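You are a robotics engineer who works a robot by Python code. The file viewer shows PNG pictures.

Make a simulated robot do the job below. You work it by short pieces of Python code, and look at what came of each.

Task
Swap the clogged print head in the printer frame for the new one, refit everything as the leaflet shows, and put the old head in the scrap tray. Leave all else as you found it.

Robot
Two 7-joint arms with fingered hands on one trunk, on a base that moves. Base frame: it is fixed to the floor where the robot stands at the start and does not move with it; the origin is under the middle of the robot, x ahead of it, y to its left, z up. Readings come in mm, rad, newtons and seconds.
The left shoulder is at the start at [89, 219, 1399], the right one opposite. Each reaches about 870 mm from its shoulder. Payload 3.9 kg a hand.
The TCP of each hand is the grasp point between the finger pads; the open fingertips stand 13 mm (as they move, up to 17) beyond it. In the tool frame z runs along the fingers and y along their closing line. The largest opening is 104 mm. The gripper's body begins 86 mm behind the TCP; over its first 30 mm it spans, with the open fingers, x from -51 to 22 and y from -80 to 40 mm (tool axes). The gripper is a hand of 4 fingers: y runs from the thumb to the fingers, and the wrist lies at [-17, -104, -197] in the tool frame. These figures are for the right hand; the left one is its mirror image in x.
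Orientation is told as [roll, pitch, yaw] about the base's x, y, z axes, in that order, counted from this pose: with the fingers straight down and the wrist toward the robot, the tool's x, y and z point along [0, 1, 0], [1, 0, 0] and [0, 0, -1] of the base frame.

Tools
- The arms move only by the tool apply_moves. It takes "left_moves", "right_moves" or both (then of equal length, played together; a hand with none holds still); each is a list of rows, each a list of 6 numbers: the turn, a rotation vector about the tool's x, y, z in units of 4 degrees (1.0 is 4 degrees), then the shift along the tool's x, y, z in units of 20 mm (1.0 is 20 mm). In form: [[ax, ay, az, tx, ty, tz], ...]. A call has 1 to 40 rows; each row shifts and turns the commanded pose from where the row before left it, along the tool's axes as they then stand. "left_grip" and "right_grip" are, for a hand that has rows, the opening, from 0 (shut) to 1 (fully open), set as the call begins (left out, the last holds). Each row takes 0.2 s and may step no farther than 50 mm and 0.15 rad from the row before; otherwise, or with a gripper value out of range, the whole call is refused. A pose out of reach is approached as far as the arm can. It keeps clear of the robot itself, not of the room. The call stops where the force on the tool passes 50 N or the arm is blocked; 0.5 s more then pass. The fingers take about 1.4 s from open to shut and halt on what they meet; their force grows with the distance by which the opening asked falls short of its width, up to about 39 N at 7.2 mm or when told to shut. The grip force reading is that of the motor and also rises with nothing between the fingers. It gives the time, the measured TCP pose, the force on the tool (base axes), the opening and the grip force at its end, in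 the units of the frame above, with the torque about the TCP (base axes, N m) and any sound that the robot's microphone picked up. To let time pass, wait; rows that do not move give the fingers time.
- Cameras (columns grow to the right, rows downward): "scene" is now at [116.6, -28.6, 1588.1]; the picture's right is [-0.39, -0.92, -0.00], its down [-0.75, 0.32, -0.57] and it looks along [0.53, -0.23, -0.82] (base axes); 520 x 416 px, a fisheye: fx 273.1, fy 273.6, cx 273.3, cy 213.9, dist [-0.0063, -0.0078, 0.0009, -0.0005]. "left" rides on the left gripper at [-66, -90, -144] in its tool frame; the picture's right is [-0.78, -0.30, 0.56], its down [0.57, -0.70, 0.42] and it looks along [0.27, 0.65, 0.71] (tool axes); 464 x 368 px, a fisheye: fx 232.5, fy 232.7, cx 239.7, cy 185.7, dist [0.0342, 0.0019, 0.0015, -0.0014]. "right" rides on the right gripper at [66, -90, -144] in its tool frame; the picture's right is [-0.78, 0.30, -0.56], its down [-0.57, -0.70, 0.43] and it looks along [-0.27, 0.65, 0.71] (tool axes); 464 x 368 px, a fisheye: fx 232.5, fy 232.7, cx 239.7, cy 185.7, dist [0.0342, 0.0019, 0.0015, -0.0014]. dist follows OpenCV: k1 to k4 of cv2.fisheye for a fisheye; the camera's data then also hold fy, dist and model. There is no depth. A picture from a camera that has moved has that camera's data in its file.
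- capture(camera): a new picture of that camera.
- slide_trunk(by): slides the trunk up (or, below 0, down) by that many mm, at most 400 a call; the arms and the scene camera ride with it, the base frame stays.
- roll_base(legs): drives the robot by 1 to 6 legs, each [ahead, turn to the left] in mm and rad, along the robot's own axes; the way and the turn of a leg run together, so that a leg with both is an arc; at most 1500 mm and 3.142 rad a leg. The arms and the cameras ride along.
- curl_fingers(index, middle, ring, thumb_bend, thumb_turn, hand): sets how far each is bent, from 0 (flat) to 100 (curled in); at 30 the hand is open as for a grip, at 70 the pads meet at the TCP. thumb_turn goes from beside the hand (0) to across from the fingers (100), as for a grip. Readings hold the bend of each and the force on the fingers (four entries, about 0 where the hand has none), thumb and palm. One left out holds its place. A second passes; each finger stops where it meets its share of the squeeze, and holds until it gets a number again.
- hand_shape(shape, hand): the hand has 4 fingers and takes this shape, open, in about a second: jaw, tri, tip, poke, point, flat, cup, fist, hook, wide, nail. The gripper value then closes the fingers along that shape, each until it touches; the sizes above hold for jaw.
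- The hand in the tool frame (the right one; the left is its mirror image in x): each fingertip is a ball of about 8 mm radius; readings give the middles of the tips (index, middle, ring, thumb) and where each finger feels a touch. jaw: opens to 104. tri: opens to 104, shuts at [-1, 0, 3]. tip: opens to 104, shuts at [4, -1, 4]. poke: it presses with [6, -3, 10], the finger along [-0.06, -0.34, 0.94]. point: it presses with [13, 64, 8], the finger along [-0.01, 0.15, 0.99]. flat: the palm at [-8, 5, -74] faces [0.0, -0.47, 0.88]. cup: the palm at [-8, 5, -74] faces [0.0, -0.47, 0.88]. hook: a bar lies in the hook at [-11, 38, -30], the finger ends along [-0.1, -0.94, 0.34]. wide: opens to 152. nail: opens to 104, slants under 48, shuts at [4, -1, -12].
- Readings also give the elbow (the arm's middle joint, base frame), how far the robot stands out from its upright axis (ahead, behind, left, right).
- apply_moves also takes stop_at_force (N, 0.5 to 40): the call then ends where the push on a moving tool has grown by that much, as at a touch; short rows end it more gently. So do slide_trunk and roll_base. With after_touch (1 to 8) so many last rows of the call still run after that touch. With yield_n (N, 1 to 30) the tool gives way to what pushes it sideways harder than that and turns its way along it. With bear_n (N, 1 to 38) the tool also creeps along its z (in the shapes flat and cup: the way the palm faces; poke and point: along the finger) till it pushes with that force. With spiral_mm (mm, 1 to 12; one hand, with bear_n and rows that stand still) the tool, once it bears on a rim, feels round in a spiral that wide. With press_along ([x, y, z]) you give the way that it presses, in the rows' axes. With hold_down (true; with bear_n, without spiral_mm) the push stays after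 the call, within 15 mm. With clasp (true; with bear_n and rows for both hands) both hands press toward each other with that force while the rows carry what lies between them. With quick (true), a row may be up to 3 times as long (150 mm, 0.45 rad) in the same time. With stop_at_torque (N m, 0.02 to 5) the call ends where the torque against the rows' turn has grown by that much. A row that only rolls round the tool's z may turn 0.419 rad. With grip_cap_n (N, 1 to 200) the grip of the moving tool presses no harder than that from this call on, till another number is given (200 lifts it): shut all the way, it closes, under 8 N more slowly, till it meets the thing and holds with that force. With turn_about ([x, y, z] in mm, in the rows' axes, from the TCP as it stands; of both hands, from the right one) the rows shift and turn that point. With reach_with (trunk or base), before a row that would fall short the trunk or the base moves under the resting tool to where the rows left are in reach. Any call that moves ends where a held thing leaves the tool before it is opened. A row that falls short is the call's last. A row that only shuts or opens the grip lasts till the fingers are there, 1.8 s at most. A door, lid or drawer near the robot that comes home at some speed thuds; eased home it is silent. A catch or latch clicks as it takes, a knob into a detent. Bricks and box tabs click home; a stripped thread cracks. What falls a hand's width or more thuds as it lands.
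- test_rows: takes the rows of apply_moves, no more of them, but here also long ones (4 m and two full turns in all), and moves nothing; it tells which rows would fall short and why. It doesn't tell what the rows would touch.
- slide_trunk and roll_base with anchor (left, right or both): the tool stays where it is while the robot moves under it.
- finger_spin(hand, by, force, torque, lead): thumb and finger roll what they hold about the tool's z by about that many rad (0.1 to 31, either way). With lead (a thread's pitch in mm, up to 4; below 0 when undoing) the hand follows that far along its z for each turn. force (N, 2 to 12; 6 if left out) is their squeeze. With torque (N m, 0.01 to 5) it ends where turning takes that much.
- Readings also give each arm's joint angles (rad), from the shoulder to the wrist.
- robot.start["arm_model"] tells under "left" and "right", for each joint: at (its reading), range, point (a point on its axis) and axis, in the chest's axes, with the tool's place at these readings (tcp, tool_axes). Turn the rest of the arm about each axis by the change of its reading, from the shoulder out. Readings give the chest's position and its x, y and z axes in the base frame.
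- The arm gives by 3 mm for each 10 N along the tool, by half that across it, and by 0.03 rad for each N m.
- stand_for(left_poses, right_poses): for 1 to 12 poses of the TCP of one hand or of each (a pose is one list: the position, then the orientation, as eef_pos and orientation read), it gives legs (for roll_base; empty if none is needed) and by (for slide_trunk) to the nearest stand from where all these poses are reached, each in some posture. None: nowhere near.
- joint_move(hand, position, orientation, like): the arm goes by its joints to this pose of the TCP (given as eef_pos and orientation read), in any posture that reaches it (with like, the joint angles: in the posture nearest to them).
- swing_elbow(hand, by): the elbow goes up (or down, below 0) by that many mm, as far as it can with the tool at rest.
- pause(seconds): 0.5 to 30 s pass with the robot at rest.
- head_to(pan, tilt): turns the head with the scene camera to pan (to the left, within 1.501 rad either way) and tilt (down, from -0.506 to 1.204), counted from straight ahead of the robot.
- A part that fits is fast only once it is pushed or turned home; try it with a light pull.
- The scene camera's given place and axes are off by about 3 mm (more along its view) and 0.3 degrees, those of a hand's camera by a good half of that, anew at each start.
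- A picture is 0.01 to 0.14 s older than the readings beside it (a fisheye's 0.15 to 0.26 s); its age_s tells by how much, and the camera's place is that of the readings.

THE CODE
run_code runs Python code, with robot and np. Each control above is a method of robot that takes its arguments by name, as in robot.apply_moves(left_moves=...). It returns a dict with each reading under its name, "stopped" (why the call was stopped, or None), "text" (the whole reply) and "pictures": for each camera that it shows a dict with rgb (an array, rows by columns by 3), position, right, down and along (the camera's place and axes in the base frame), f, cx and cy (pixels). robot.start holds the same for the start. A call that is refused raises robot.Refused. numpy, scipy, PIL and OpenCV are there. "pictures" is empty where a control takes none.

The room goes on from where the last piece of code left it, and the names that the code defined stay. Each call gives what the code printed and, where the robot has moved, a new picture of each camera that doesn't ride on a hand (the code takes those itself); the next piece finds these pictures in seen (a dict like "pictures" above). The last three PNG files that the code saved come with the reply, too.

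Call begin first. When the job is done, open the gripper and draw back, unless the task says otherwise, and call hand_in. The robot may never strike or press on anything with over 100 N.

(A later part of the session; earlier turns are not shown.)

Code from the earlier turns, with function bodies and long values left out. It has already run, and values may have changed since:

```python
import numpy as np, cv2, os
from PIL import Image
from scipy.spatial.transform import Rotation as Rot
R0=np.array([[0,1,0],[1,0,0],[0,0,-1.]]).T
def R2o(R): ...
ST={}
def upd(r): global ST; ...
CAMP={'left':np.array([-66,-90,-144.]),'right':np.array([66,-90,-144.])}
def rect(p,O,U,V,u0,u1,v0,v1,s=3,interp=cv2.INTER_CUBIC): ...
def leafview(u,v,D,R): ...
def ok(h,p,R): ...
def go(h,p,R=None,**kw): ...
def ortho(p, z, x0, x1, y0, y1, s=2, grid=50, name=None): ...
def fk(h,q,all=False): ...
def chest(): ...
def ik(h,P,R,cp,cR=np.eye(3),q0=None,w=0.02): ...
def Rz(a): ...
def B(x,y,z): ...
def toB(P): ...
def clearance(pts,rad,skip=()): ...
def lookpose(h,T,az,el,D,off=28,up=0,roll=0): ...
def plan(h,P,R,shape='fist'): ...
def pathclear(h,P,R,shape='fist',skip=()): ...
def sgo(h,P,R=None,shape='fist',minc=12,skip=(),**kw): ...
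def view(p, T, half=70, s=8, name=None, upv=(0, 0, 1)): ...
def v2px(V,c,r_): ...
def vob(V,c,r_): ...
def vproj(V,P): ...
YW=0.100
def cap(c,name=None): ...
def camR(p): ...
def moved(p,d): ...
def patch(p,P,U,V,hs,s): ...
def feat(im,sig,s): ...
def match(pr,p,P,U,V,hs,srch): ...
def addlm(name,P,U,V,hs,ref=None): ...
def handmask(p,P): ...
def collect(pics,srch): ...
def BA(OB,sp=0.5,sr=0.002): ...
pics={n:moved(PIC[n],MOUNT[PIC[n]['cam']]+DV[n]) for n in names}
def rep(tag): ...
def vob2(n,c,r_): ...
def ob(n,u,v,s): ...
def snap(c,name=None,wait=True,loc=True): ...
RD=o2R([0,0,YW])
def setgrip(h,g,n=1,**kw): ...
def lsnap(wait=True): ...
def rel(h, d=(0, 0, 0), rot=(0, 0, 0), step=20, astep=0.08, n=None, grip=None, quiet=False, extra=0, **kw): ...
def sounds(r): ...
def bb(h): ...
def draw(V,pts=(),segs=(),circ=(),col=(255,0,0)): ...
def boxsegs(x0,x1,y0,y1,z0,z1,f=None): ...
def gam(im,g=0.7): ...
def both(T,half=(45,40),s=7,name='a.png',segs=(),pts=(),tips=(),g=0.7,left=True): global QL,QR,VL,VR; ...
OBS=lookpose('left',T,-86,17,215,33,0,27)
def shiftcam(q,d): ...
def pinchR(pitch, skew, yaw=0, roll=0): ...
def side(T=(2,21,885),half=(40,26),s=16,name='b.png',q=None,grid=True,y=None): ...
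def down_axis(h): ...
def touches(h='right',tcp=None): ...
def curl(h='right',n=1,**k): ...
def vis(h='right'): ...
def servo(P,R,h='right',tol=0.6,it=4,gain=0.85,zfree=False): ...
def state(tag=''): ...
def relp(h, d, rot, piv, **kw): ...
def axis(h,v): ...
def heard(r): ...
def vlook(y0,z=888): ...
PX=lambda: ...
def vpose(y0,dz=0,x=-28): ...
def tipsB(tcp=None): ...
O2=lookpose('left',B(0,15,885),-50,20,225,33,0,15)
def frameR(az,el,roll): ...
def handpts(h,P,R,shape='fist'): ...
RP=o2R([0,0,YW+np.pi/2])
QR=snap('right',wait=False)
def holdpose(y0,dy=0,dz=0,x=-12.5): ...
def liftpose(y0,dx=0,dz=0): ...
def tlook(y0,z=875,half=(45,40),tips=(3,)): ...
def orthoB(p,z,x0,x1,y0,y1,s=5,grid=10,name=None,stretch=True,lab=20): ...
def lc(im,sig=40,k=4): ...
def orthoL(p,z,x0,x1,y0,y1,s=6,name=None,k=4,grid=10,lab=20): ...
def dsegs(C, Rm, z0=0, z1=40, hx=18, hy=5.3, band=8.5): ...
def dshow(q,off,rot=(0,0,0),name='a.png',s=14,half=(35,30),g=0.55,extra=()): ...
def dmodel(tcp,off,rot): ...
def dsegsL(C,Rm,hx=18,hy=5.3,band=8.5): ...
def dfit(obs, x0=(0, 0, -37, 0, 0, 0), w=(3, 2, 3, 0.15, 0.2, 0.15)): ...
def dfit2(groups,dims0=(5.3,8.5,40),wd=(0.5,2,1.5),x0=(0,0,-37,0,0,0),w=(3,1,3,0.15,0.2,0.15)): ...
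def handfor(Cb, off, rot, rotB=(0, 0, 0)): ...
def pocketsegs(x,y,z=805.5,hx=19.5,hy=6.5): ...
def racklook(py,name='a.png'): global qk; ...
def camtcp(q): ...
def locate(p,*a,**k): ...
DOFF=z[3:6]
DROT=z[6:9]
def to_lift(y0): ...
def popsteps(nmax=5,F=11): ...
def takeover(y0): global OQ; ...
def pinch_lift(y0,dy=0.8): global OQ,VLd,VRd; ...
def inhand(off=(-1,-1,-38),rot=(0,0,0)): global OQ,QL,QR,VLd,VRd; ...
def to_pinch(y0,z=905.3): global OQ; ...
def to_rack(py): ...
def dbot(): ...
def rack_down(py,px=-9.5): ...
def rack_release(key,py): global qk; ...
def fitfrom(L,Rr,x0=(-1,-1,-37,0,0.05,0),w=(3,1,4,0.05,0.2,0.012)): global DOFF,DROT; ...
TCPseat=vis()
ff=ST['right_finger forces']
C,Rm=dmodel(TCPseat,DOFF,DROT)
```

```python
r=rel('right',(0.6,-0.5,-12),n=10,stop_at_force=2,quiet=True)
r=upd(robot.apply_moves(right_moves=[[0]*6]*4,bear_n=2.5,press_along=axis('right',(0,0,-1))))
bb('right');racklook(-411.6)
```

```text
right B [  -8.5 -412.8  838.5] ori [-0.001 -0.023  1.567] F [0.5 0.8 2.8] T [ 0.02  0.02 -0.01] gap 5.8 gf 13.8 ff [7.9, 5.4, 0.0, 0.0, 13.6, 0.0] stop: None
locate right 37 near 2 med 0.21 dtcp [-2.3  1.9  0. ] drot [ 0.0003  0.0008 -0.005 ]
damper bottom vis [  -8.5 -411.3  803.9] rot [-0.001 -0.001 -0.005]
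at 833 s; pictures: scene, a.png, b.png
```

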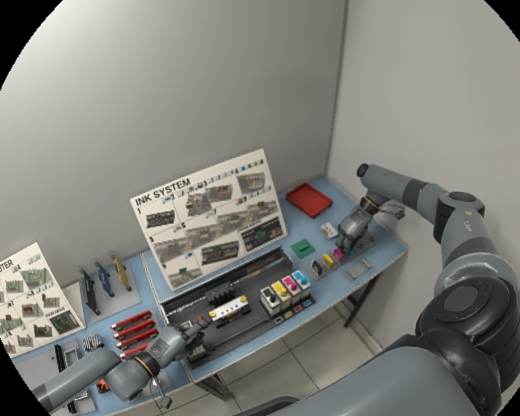

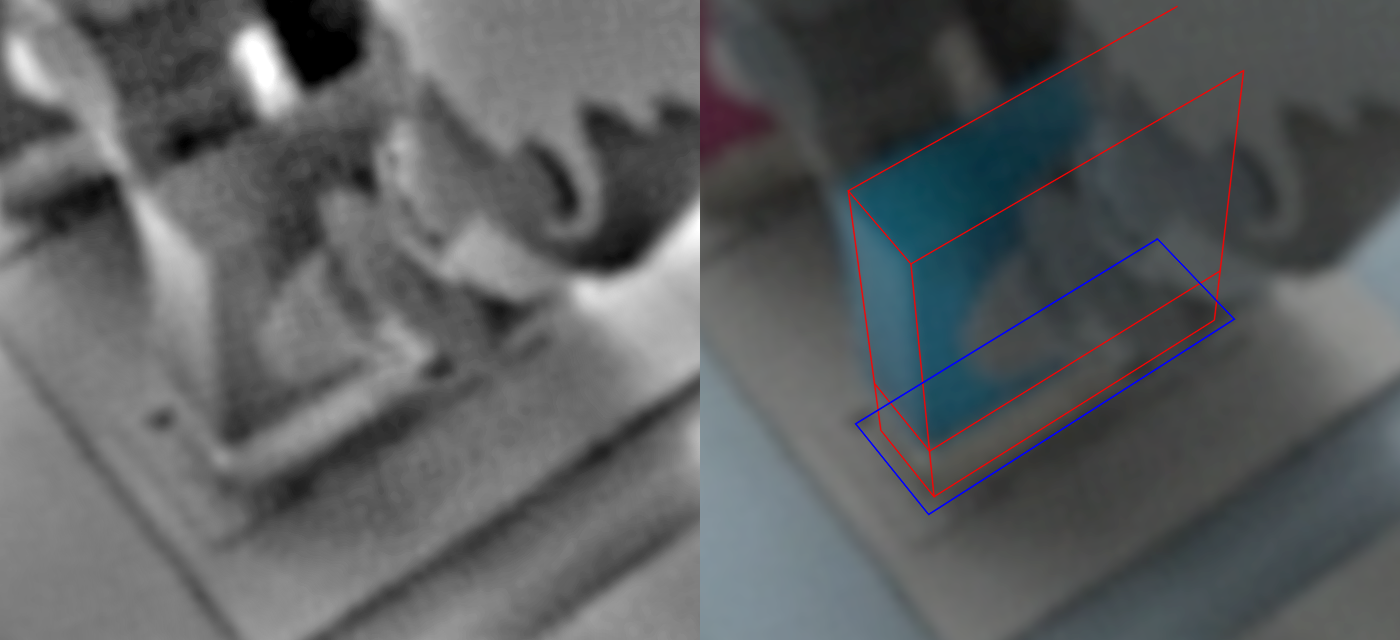

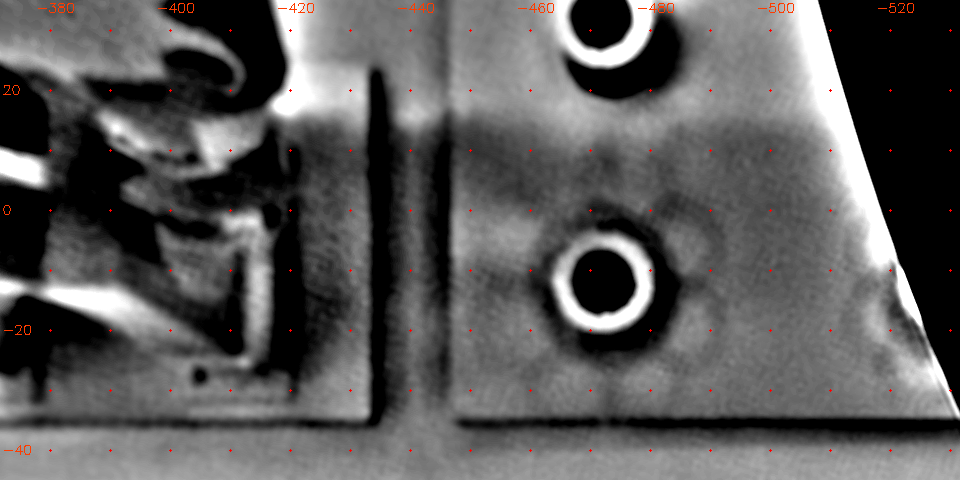

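```python
rack_release('C',-411.3)
r=go('right',B(0,-411,990),RP,step=25,quiet=True)
q=snap('right','rack_full');Image.fromarray(gam(q['rgb'],0.8)).resize((928,736),Image.LANCZOS).save('c.png')
r=go('right',B(-10,-100,995),RP,step=30,quiet=True)
r=go('right',B(0,-45,960),RD,step=20,astep=0.12,quiet=True)
r=upd(robot.hand_shape(shape='tip',hand='right'))
setgrip('right',0.3,n=2,grip_cap_n=8)
r=go('right',B(0,-45,905),RD,step=15)
OQ=snap('left','L_plate')
P,R=both(B(0,-10,855),half=(70,50),s=5,tips=(0,3));pics['R_plate']=QR
Image.fromarray(gam(QR['rgb'],0.7)).resize((928,736),Image.LANCZOS).save('b.png')
print(ST['right_fingertips'],ST['right_finger_gap'])
```

```text
locate right 34 near 2 med 0.2 dtcp [-1.7  1.7  0.1] drot [ 0.0009 -0.0008 -0.0056]
locate right 15 near 2 med 0.14 dtcp [-1.8  0.4  0. ] drot [ 0.001   0.0033 -0.0023]
right t 848.7 pos [546.6, -104.8, 903.9] ori [-0.004, -0.003, 0.1] F [0.0, 0.3, -0.1] T [0.02, 0.0, 0.0] gap 28.5 gf 0.0 stopped None
locate left 20 near 0 med 0.11 dtcp [ 0.5 -0.4  0.7] drot [ 0.0029 -0.0024 -0.0022]
locate right 44 near 1 med 0.18 dtcp [-1.8  0.1  0.2] drot [-0.0029  0.0013 -0.0029]
vis tcp B [ -0.51 -42.23 903.85] ori [-0.008  -0.0028 -0.0059]
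tips B [[21.5, -33.9, 900.0], [-23.9, -42.7, 900.7]]
[[8.5, 22.0, 3.8], [-10.8, -3.5, -46.9], [-29.8, -7.4, -53.5], [-0.6, -23.4, 3.1]] 28.5
at 850 s; pictures: scene, c.png, a.png, b.png
```

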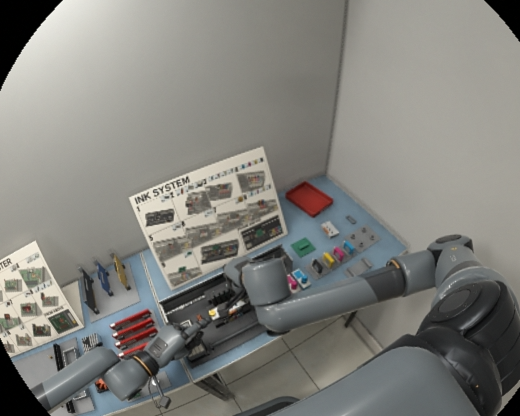

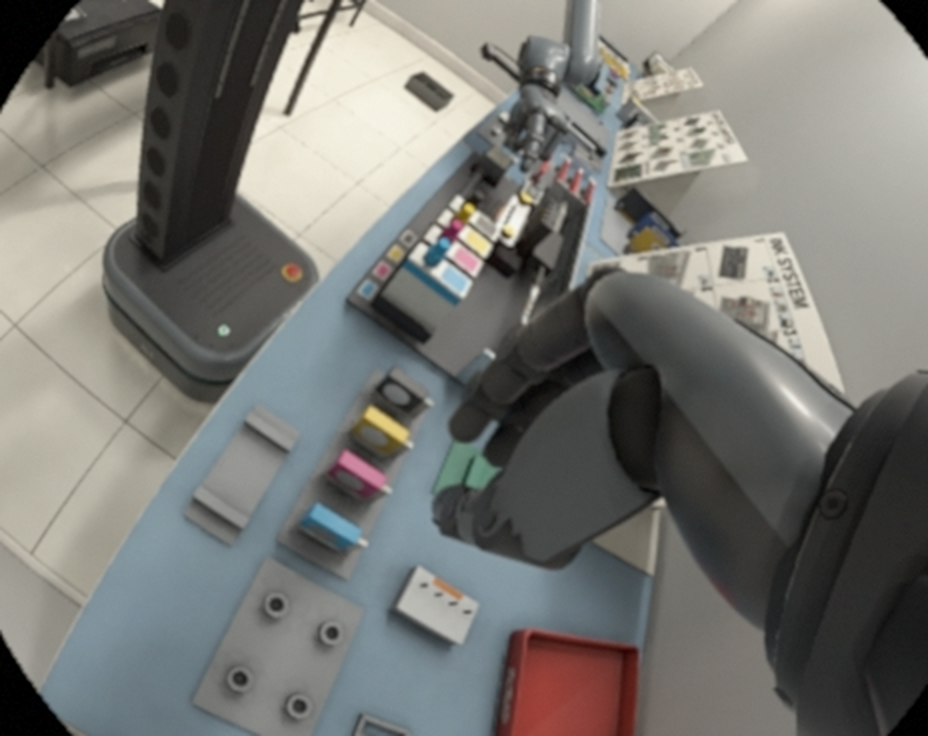

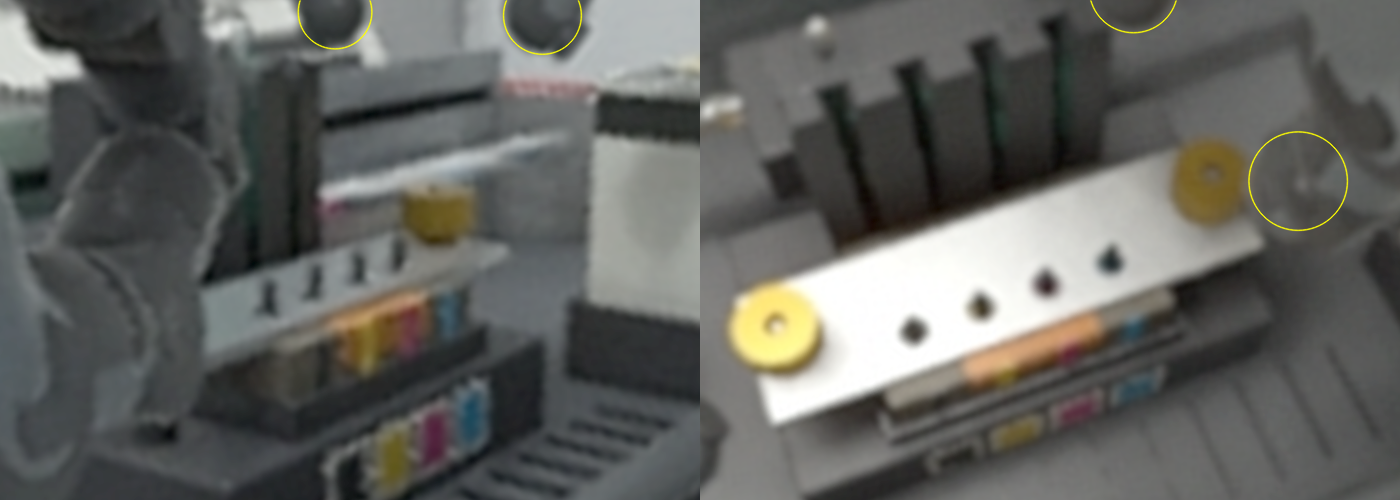

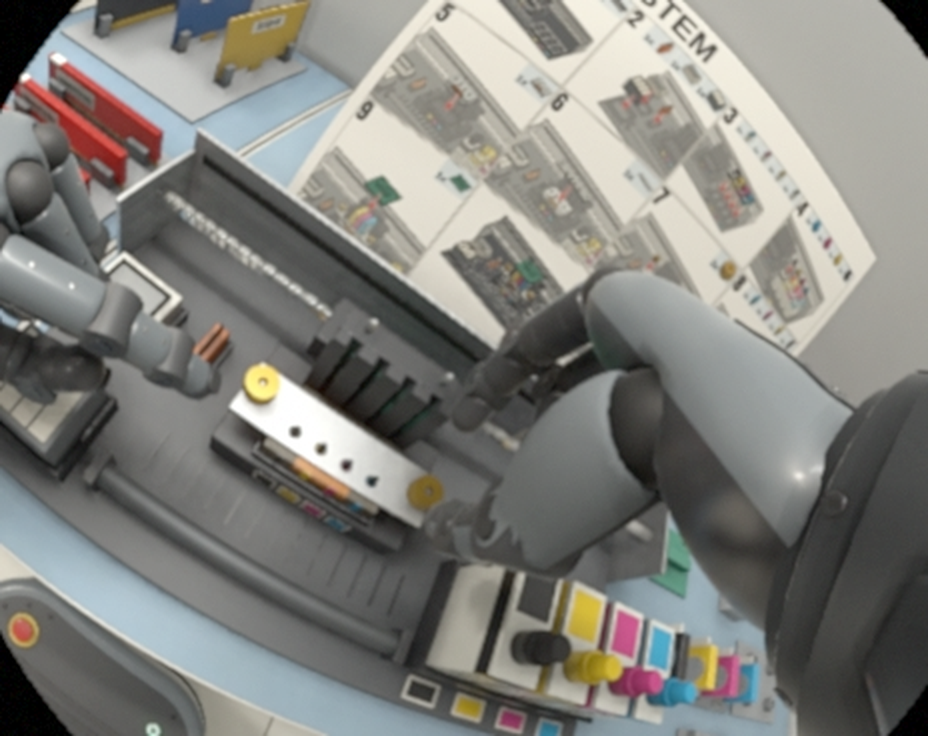

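```python
a=orthoB(QR,850.3,-35,35,-65,65,s=9,stretch=(20,255),grid=5,lab=10)
b=orthoB(QR,862.3,-35,35,-65,65,s=9,stretch=(20,255),grid=5,lab=10)
Image.fromarray(np.vstack([a,b])).save('a.png')
V=view(OQ,B(0,-25,852),(42,26),16);V['im']=gam(V['im'],0.7)
th=np.linspace(0,2*np.pi,25)
def circ(x,y,z,r): return [(B(x+r*np.cos(a),y+r*np.sin(a),z),B(x+r*np.cos(b),y+r*np.sin(b),z)) for a,b in zip(th[:-1],th[1:])]
draw(V,segs=circ(0,-45,862.3,8)+circ(0,-45,850.3,8)+boxsegs(-14,14,-52,52,850.3,850.3),pts=[B(0,y,850.3) for y in(21,7,-7,-21)])
Image.fromarray(V['im']).save('b.png')
```

```text
at 850 s; pictures: a.png, b.png
```

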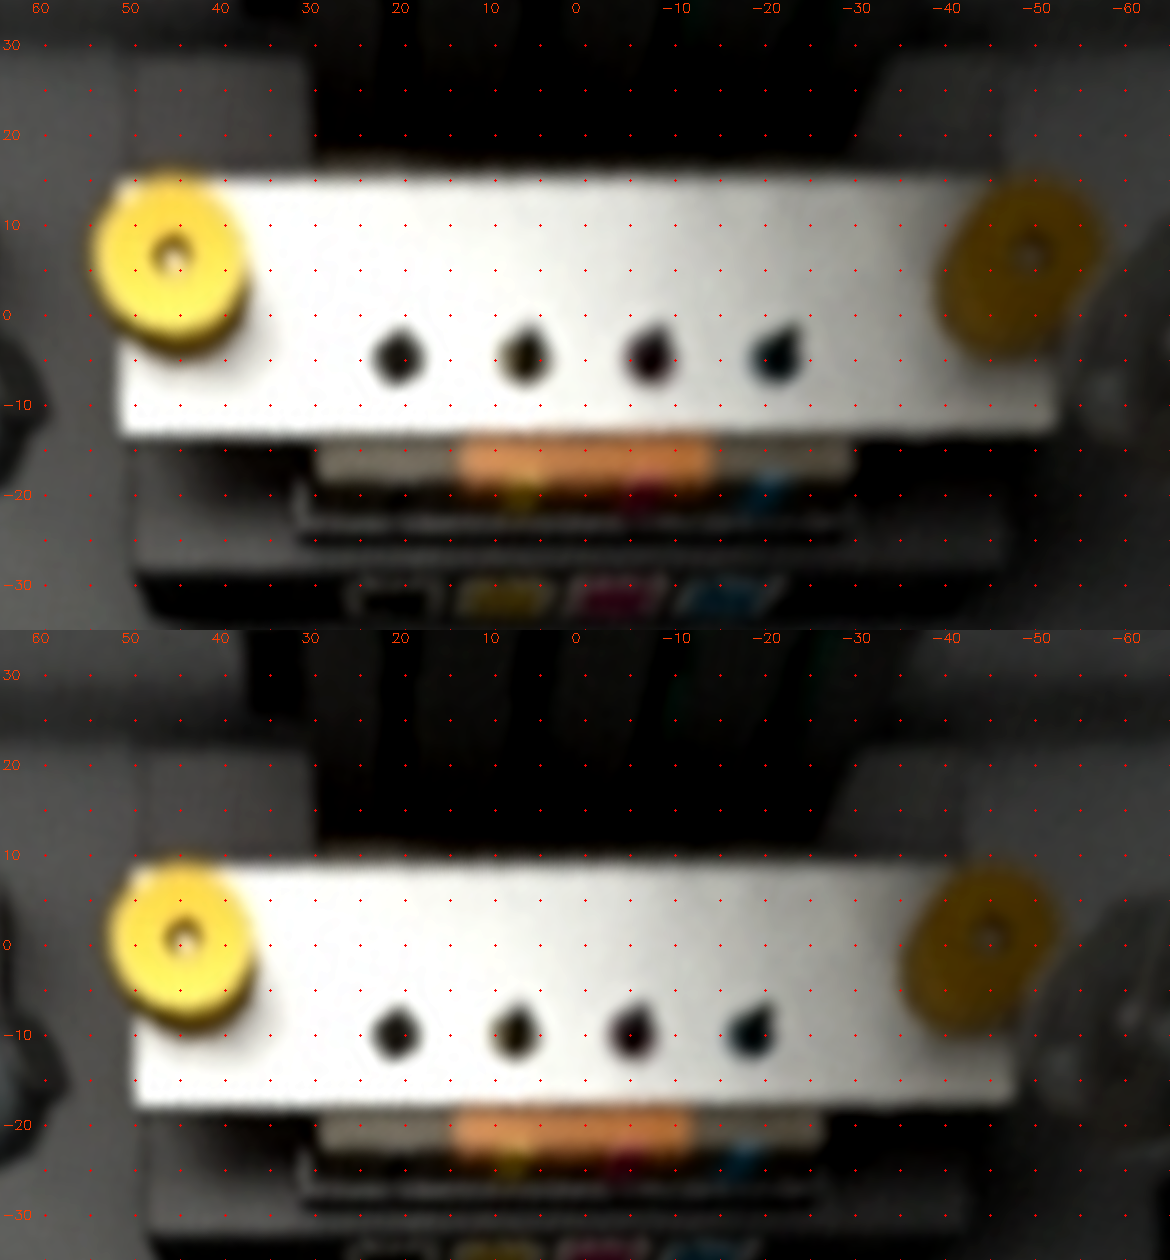

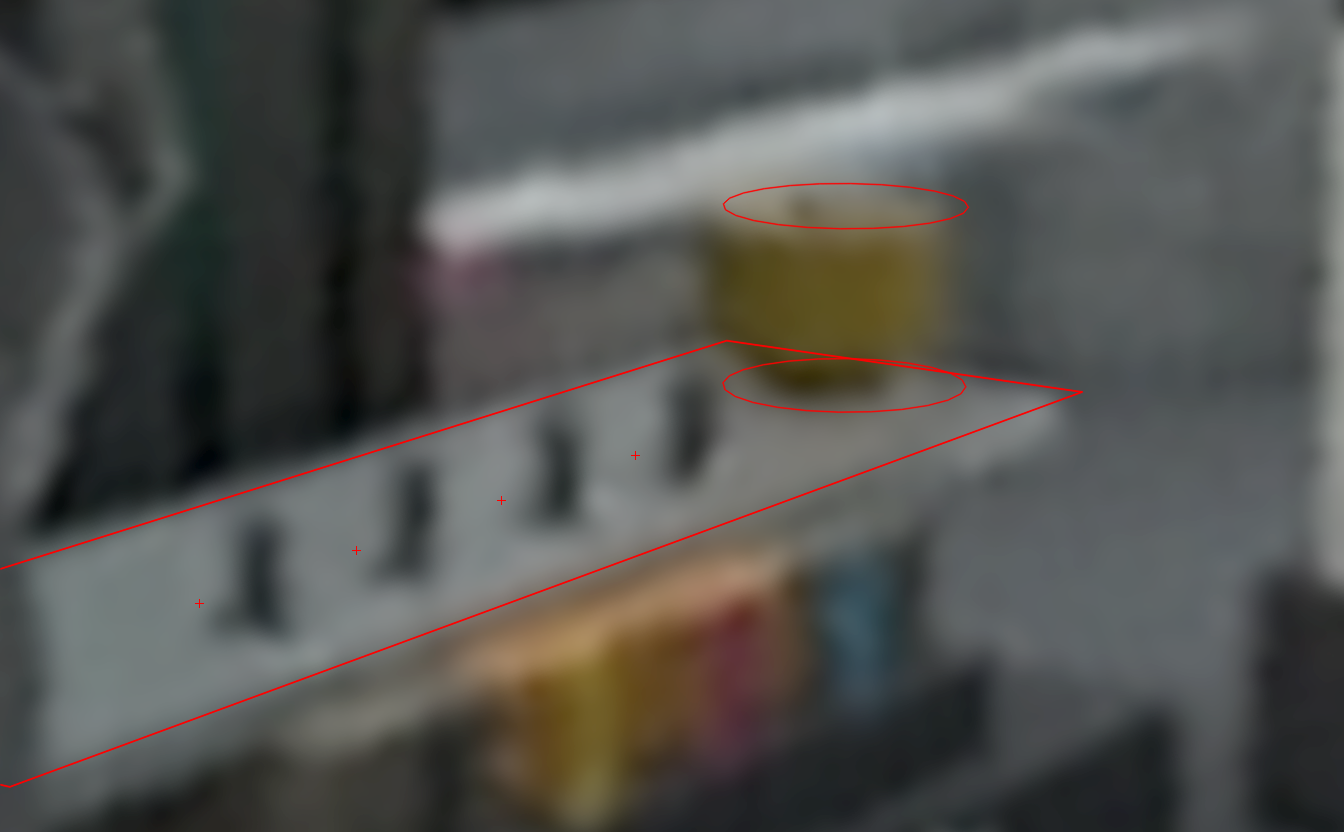

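```python
for nm,O in(('OBS',OBS),('O2',O2)):
    P,R=O[0],O[1]
    print(nm,'tcp',toB(P).round(),'cam',toB(P+R@CAMP['left']).round(),R2o(R).round(2),'wrist',toB(P+R@np.array([17,-104,-197])).round(),clearance(*handpts('left',P,R,'fist')))
bb('left')
```

```text
OBS tcp [ 99.  69. 937.] cam [ -9. 215. 953.] [ 0.14 -0.88 -1.32] wrist [ 56. 284. 983.] ('carr', 50)
O2 tcp [ 35. 131. 918.] cam [-136.  177.  962.] [-0.14 -0.78 -0.42] wrist [-125.  274.  981.] ('back', 62)
left B [-38.  115.1 847.8] ori [-0.053 -0.591 -1.064] F [ 0.   0.2 -0.2] T [0.   0.02 0.  ] gap 95.8 gf 0.0 ff [0.0, 0.0, 0.0, 0.1, 0.0, 0.1] stop: None
at 850 s; pictures: none, as the robot has not moved
```

```python
r=rel('left',(-10,30,60),step=15)
r=upd(robot.hand_shape(shape='fist',hand='left'))
r=sgo('left',O2[0]+[0,10,0],O2[1],step=15)
OQ=snap('left','L_O2')
def tippose(x,y,z,yaw=0,c=(4,-0.7,3.5),pitch=0):
    R=Rz(YW+yaw)@Rot.from_rotvec([0,pitch,0]).as_matrix()@R0
    return B(x,y,z)-R@np.array(c),R
P,R=tippose(1,44.5,912,0.15);r=go('right',P,R,step=15)
P,R=tippose(1,44.5,880,0.15);r=go('right',P,R,step=8,stop_at_force=3)
P,R=both(B(0,44,865),half=(45,40),s=7,tips=(0,3),segs=circ(1,44.5,862.3,8))
```

```text
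left B [-49.3 143.8 907. ] ori [-0.053 -0.591 -1.064] F [-0.1  0.1  0.5] T [0.03 0.04 0.  ] gap 95.8 gf 0.0 ff [0.0, 0.1, 0.0, 0.0, 0.0, 0.0] stop: None
   >> left joints allow a turn about the tool's z of: [1.222, -1.222]
left t 854.6 pos [566.1, 82.6, 918.9] ori [-0.134, -0.787, -0.425] F [-0.4, -0.5, -0.3] T [-0.02, 0.0, 0.0] gap 0.0 gf 0.1 stopped None
locate left 49 near 2 med 0.09 dtcp [ 0.4 -1.5  0.7] drot [ 0.0035  0.0014 -0.0002]
right t 856.7 pos [543.1, -24.9, 916.3] ori [-0.004, 0.006, 0.247] F [-0.2, 0.9, 0.3] T [-0.01, 0.02, 0.0] gap 28.5 gf 0.1 stopped None
right t 858.5 pos [542.5, -23.5, 882.8] ori [-0.001, -0.001, 0.247] F [0.3, 0.7, 0.6] T [0.04, 0.0, -0.02] gap 28.5 gf 0.1 stopped None
locate right 37 near 1 med 0.18 dtcp [-0.4 -1.3  0.3] drot [-0.0013 -0.0022 -0.0015]
vis tcp B [  2.2   39.46 882.29] ori [-0.001  -0.0015  0.1456]
tips B [[22.7, 51.1, 878.5], [-20.9, 35.5, 879.2]]
at 859 s; pictures: scene, a.png
```

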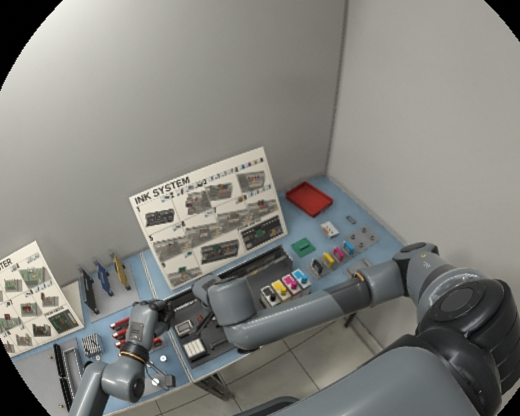

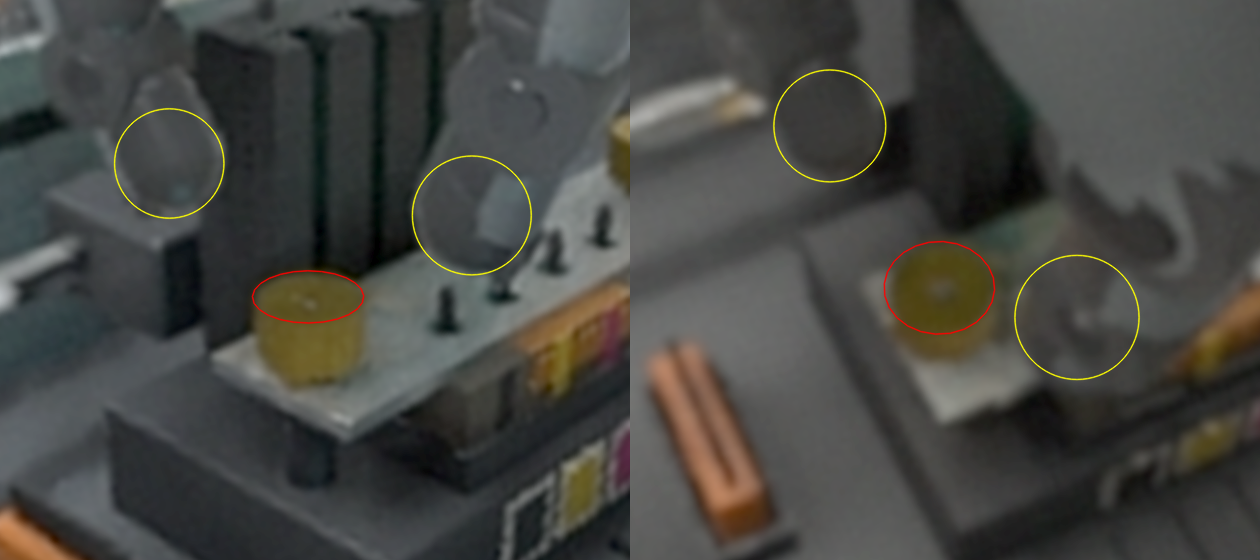

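```python
P,R=tippose(1,45.2,868,0.0);r=go('right',P,R,step=6,stop_at_force=3,quiet=True)
P,R=tippose(1,45.2,858.8,0.0);r=go('right',P,R,step=3,stop_at_force=3)
P,R=both(B(0,44,860),half=(45,40),s=7,tips=(0,3),segs=circ(1,44.5,862.3,8))
```

```text
right t 861.1 pos [541.6, -21.7, 868.5] ori [0.005, 0.0, 0.101] F [-0.5, -0.2, -0.2] T [0.0, -0.03, 0.04] gap 28.5 gf 0.0 stopped stopped in row 3 (right hand): the force on the tool changed by as much as was asked; the commanded pose now lies on the row's line, as far along as the tool got
locate right 46 near 1 med 0.16 dtcp [-0.8 -0.5  0.1] drot [-0.0014 -0.0027 -0.0025]
vis tcp B [  1.49  41.26 868.48] ori [ 0.0005 -0.0008  0.0006]
tips B [[23.5, 49.8, 864.7], [-21.9, 40.6, 865.4]]
at 862 s; pictures: scene, a.png
```

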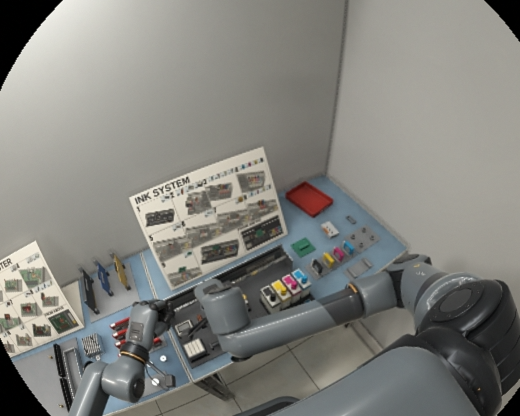

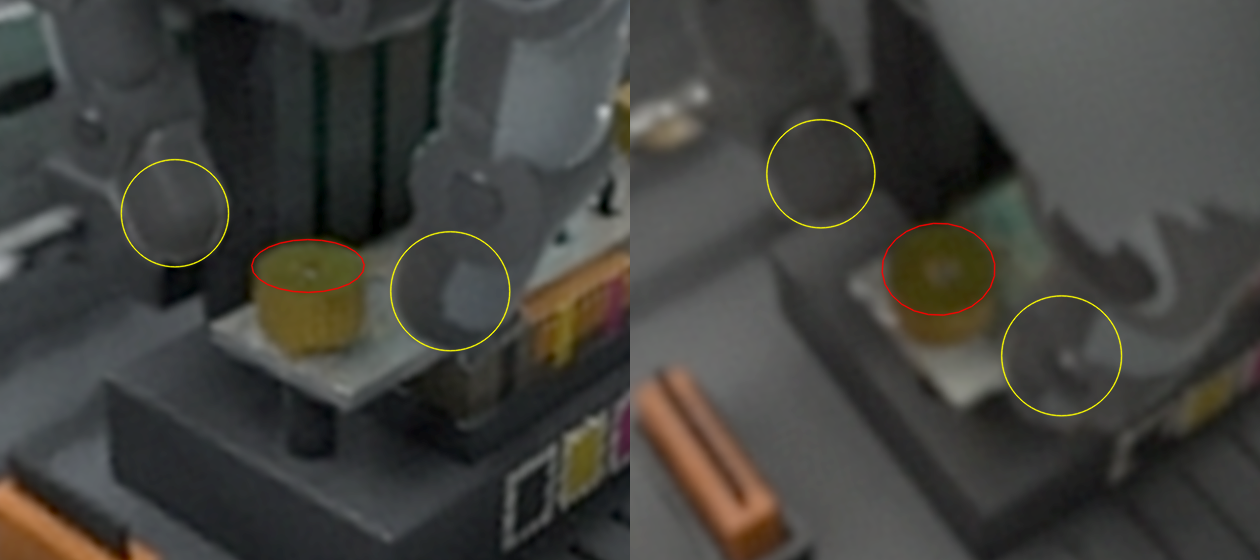

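```python
print(ST['right_touch'],touches(),ST['right_finger forces'],ST['right_bend'])
V=view(QL,B(15,30,890),(75,55),8);V['im']=gam(V['im'],0.6)
hp,hr=handpts('right',*QR['tcp'],'fist');draw(V,circ=[(hp[i],hr[i]) for i in (1,2,4,5,6,7)],pts=[B(34.3,20,898.6)])
Image.fromarray(V['im']).save('a.png')
q=pics['R_plate'];orthoB(q,906,-90,20,-130,-60,s=7,stretch=False,name='b.png')
```

```text
[None, [-17.3, 33.7, -25.7], None, None] [None, [35.7, 24.6, 894.1], None, None] [0.0, 1.2, 0.0, 0.1, 0.0, 0.0] [58.0, 93.0, 95.0, 59.0, 100.0]
at 862 s; pictures: a.png, b.png
```

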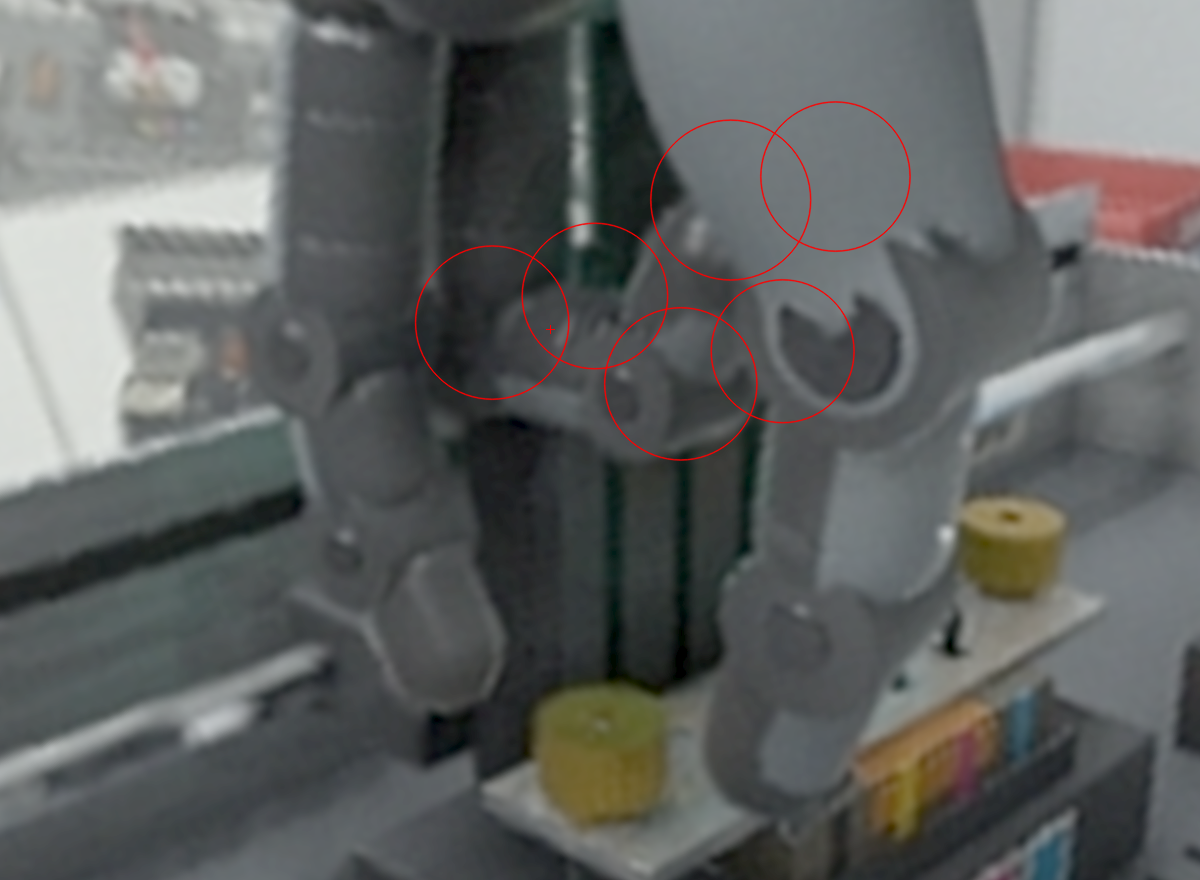

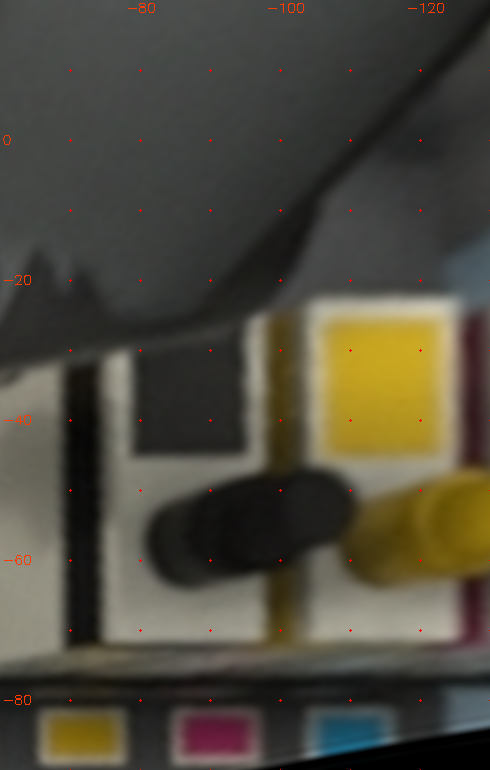

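```python
r=rel('right',(0,3,45),step=10)
ims=[]
for k in ('R_plate','rack1','rack_full'):
    ims.append(orthoB(pics[k],888,-90,20,-230,-60,s=4,stretch=False))
Image.fromarray(np.vstack(ims)).save('a.png')
V=view(pics['L_plate'],B(-30,-90,880),(70,50),8);V['im']=gam(V['im'],0.7)
draw(V,segs=boxsegs(-68,-12,-218,-88,830,888));Image.fromarray(V['im']).save('b.png')
```

```text
right B [ -0.7  46.2 913.6] ori [ 0.005 -0.001  0.004] F [-0.3  0.  -0.1] T [-0.01 -0.01  0.  ] gap 28.5 gf 0.0 ff [0.0, 0.0, 0.0, 0.1, 0.1, 0.0] stop: None
   >> right joints allow a turn about the tool's z of: [1.047, -4.538]
at 863 s; pictures: scene, a.png, b.png
```

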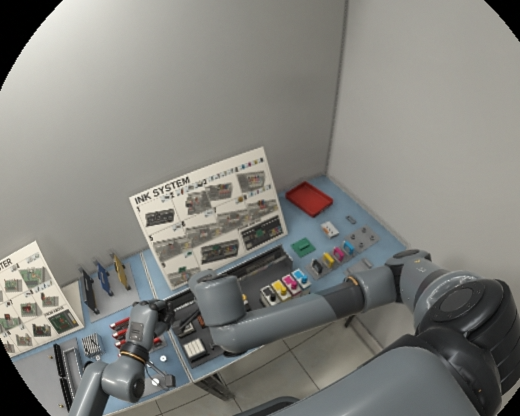

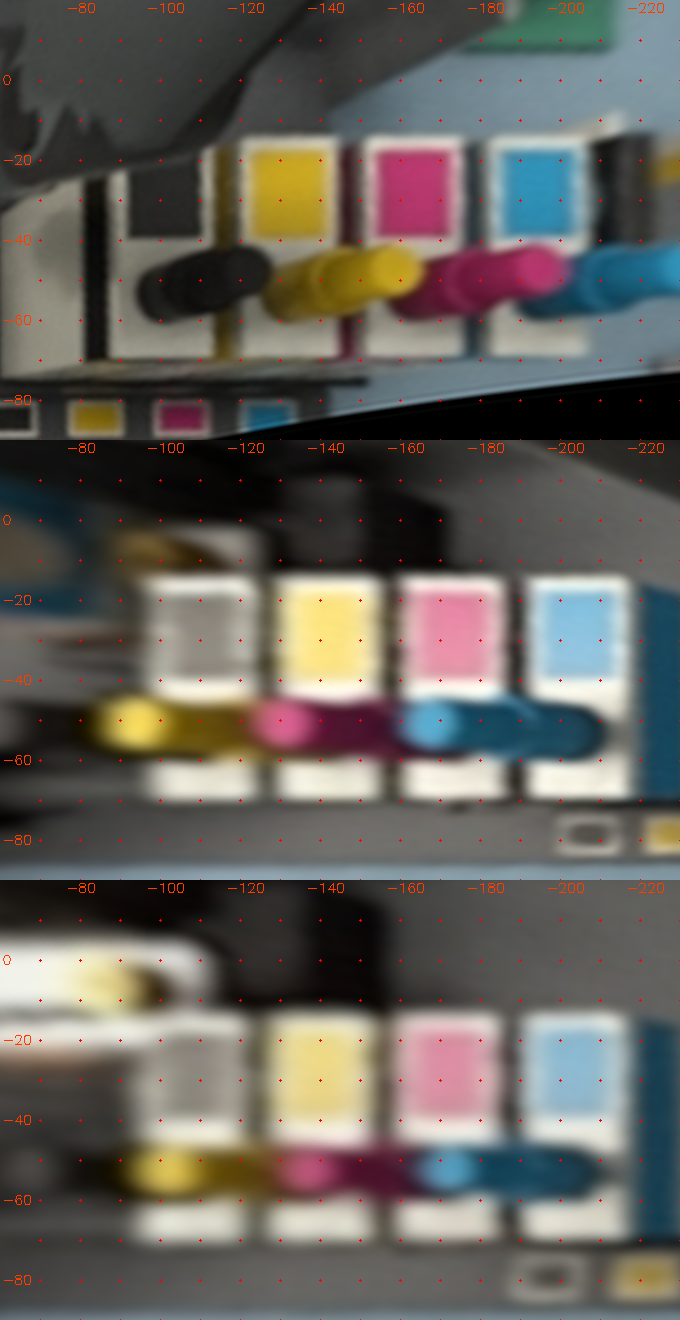

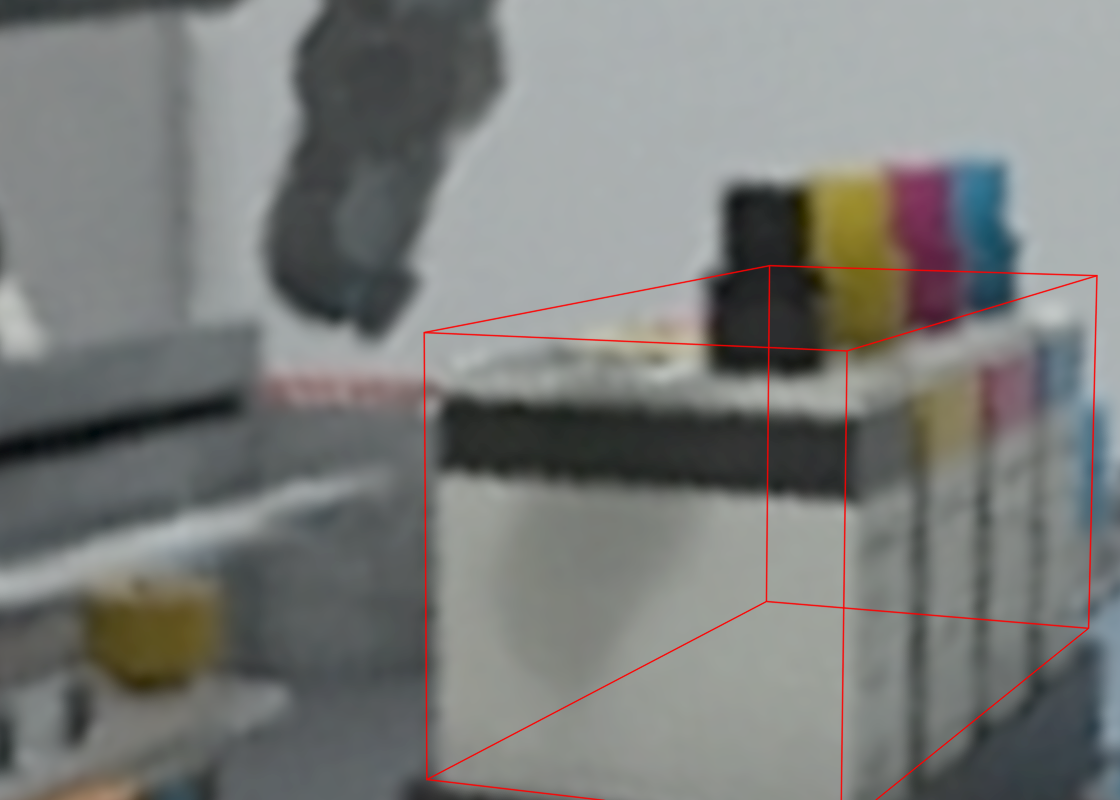

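```python
def tippose(x,y,z,yaw=0,h='right',c=None,pitch=0):
    if c is None: c=(4,-0.7,3.5) if h=='right' else (-4,-0.7,3.5)
    R=Rz(YW+yaw)@Rot.from_rotvec([0,pitch,0]).as_matrix()@R0
    return B(x,y,z)-R@np.array(c),R
cp,cR=chest();print(cp)
for yaw in (0.2,0.35,0.5):
    P,R=tippose(1,44.5,858.5,yaw,'left');plan('left',P,R)
for (x,y) in ((-70,-270),(-100,-260),(25,-150)):
  for yaw in (-1.2,-0.6,0):
    P,R=tippose(x,y,810,yaw,'left');print(x,y,end=' ');plan('left',P,R)
for yaw in (-0.2,-0.35,-0.5):
    P,R=tippose(1,-45,858.5,yaw);plan('right',P,R)
orthoB(pics['L_O2'],811,-130,130,-60,200,s=4,stretch=False,name='a.png',grid=20)
```

```text
[ 100.9    0.6 1290.4]
[540. -15. 862.] [0.  0.  0.3] ('carr', -12) ik 0.0 [ 1.63  0.33 -1.99  1.71 -2.23  1.22 -0.83] mg 0.58 3 elb [ 481.  199. 1310.]
[539. -15. 862.] [0.   0.   0.45] ('carr', -12) ik 0.0 [ 1.63  0.29 -1.98  1.65 -2.14  1.28 -0.75] mg 0.58 3 elb [ 480.  187. 1307.]
[539. -16. 862.] [0.  0.  0.6] ('carr', -12) ik 0.0 [ 1.62  0.25 -1.98  1.59 -2.05  1.33 -0.67] mg 0.59 3 elb [ 479.  178. 1302.]
-70 -270 [ 505. -338.  814.] [ 0.   0.  -1.1] ('tanks', 3) ik 0.1 [ 1.21 -0.35 -1.66  0.53 -1.83  0.47 -2.98] mg 0.02 7 elb [ 388.   53. 1170.]
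-70 -270 [ 504. -336.  814.] [ 0.   0.  -0.5] ('tanks', 1) ik 2.0 [ 1.02 -0.4  -1.3   0.69 -2.82  0.89 -2.07] mg 0.0 2 elb [ 364.   51. 1143.]
-70 -270 [ 501. -335.  814.] [0.  0.  0.1] ('tanks', -2) ik 12.9 [ 1.02 -0.4  -1.35  0.75 -2.86  1.1  -1.48] mg 0.0 2 elb [ 364.   51. 1143.]
-100 -260 [ 474. -331.  814.] [ 0.   0.  -1.1] ('tanks', 3) ik 0.0 [ 1.27 -0.29 -1.73  0.74 -1.99  0.49 -2.67] mg 0.11 2 elb [ 403.   63. 1183.]
-100 -260 [ 473. -329.  814.] [ 0.   0.  -0.5] ('tanks', 0) ik 0.1 [ 1.17 -0.4  -1.56  0.76 -2.6   0.94 -1.87] mg 0.0 2 elb [ 376.   43. 1167.]
-100 -260 [ 471. -328.  814.] [0.  0.  0.1] ('tanks', -11) ik 10.3 [ 1.   -0.4  -1.39  0.82 -2.86  1.2  -1.43] mg 0.0 2 elb [ 361.   52. 1138.]
25 -150 [ 588. -209.  814.] [ 0.   0.  -1.1] ('tanks', -9) ik 0.6 [ 1.34  0.08 -1.88  0.92 -1.59  0.31 -3.  ] mg 0.0 7 elb [ 457.  153. 1210.]
25 -150 [ 586. -207.  814.] [ 0.   0.  -0.5] ('tanks', -16) ik 0.0 [ 1.39 -0.01 -1.81  1.02 -2.3   0.71 -1.81] mg 0.39 2 elb [ 452.  125. 1220.]
25 -150 [ 584. -206.  814.] [0.  0.  0.1] ('tanks', -16) ik 0.0 [ 1.37 -0.21 -1.78  0.81 -2.28  1.09 -1.37] mg 0.2 2 elb [ 424.   76. 1207.]
[ 550. -112.  862.] [ 0.   0.  -0.1] ('carr', -12) ik 0.0 [-0.09  0.42 -0.74  2.04 -0.27 -1.29  0.95] mg 0.47 4 elb [ 166. -321. 1017.]
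[ 549. -112.  862.] [ 0.    0.   -0.25] ('carr', -12) ik 0.0 [-0.1   0.33 -0.73  2.   -0.37 -1.37  1.04] mg 0.51 4 elb [ 162. -297. 1010.]
[ 548. -112.  862.] [ 0.   0.  -0.4] ('carr', -12) ik 0.0 [-0.11  0.25 -0.73  1.96 -0.47 -1.44  1.14] mg 0.55 4 elb [ 160. -274. 1005.]
at 863 s; pictures: a.png
```

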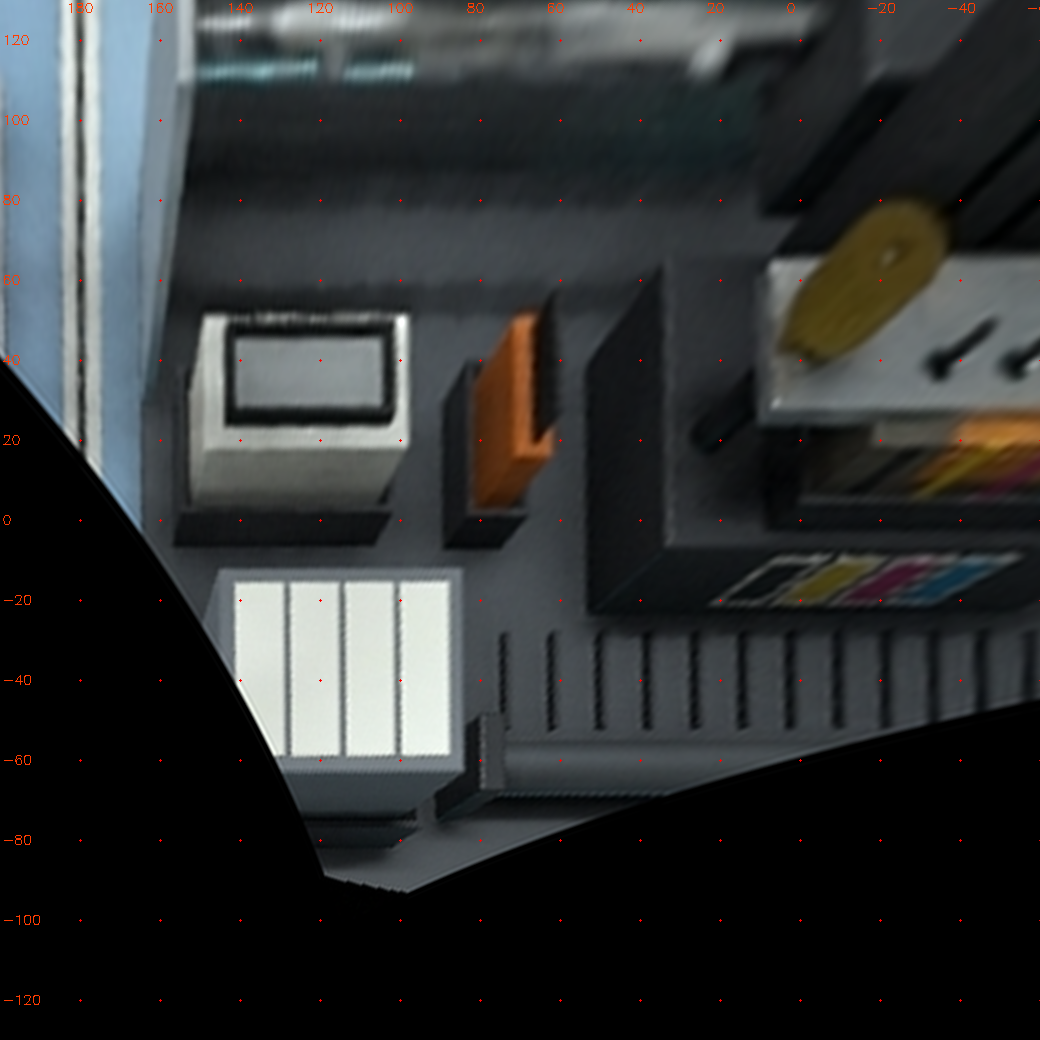

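```python
P,R=tippose(1,-45,912,-0.3);r=go('right',P,R,step=15,quiet=True)
P,R=tippose(1,-45,874,-0.3);r=go('right',P,R,step=8,stop_at_force=3,quiet=True)
def tipmid(h,tcp=None):
    P,R=tcp or vis(h);t=np.array(ST[h+'_fingertips']);return toB(P+R@((t[0]+t[3])/2))
m=tipmid('right');print(m.round(1))
r=rel('right',(0.8*(1-m[0]),0.8*(-45-m[1]),858.5-m[2]),n=6,stop_at_force=3)
OQ=snap('left')
P,R=both(B(0,-45,860),half=(45,40),s=7,tips=(0,3),segs=circ(1,-45,862.3,8))
print(tipmid('right',(P,R)).round(1))
```

```text
[  0.9 -44.6 875.6]
right B [  0.4 -49.  861. ] ori [-0.004 -0.003 -0.304] F [ 0.   0.3 -0.5] T [ 0.01  0.01 -0.03] gap 28.5 gf 0.0 ff [0.0, 0.1, 0.0, 0.1, 0.1, 0.0] stop: None
   >> right joints allow a turn about the tool's z of: [0.873, -1.396]
locate left 54 near 2 med 0.1 dtcp [ 0.5 -1.5  0.6] drot [ 0.003   0.0013 -0.0002]
locate right 43 near 1 med 0.18 dtcp [-1.1  0.7  0.9] drot [-0.0026  0.0016 -0.0025]
vis tcp B [  0.09 -49.23 862.05] ori [-0.0072 -0.0015 -0.306 ]
tips B [[23.6, -47.8, 858.2], [-22.4, -42.8, 858.9]]
[  0.6 -45.3 858.6]
at 870 s; pictures: scene, a.png
```

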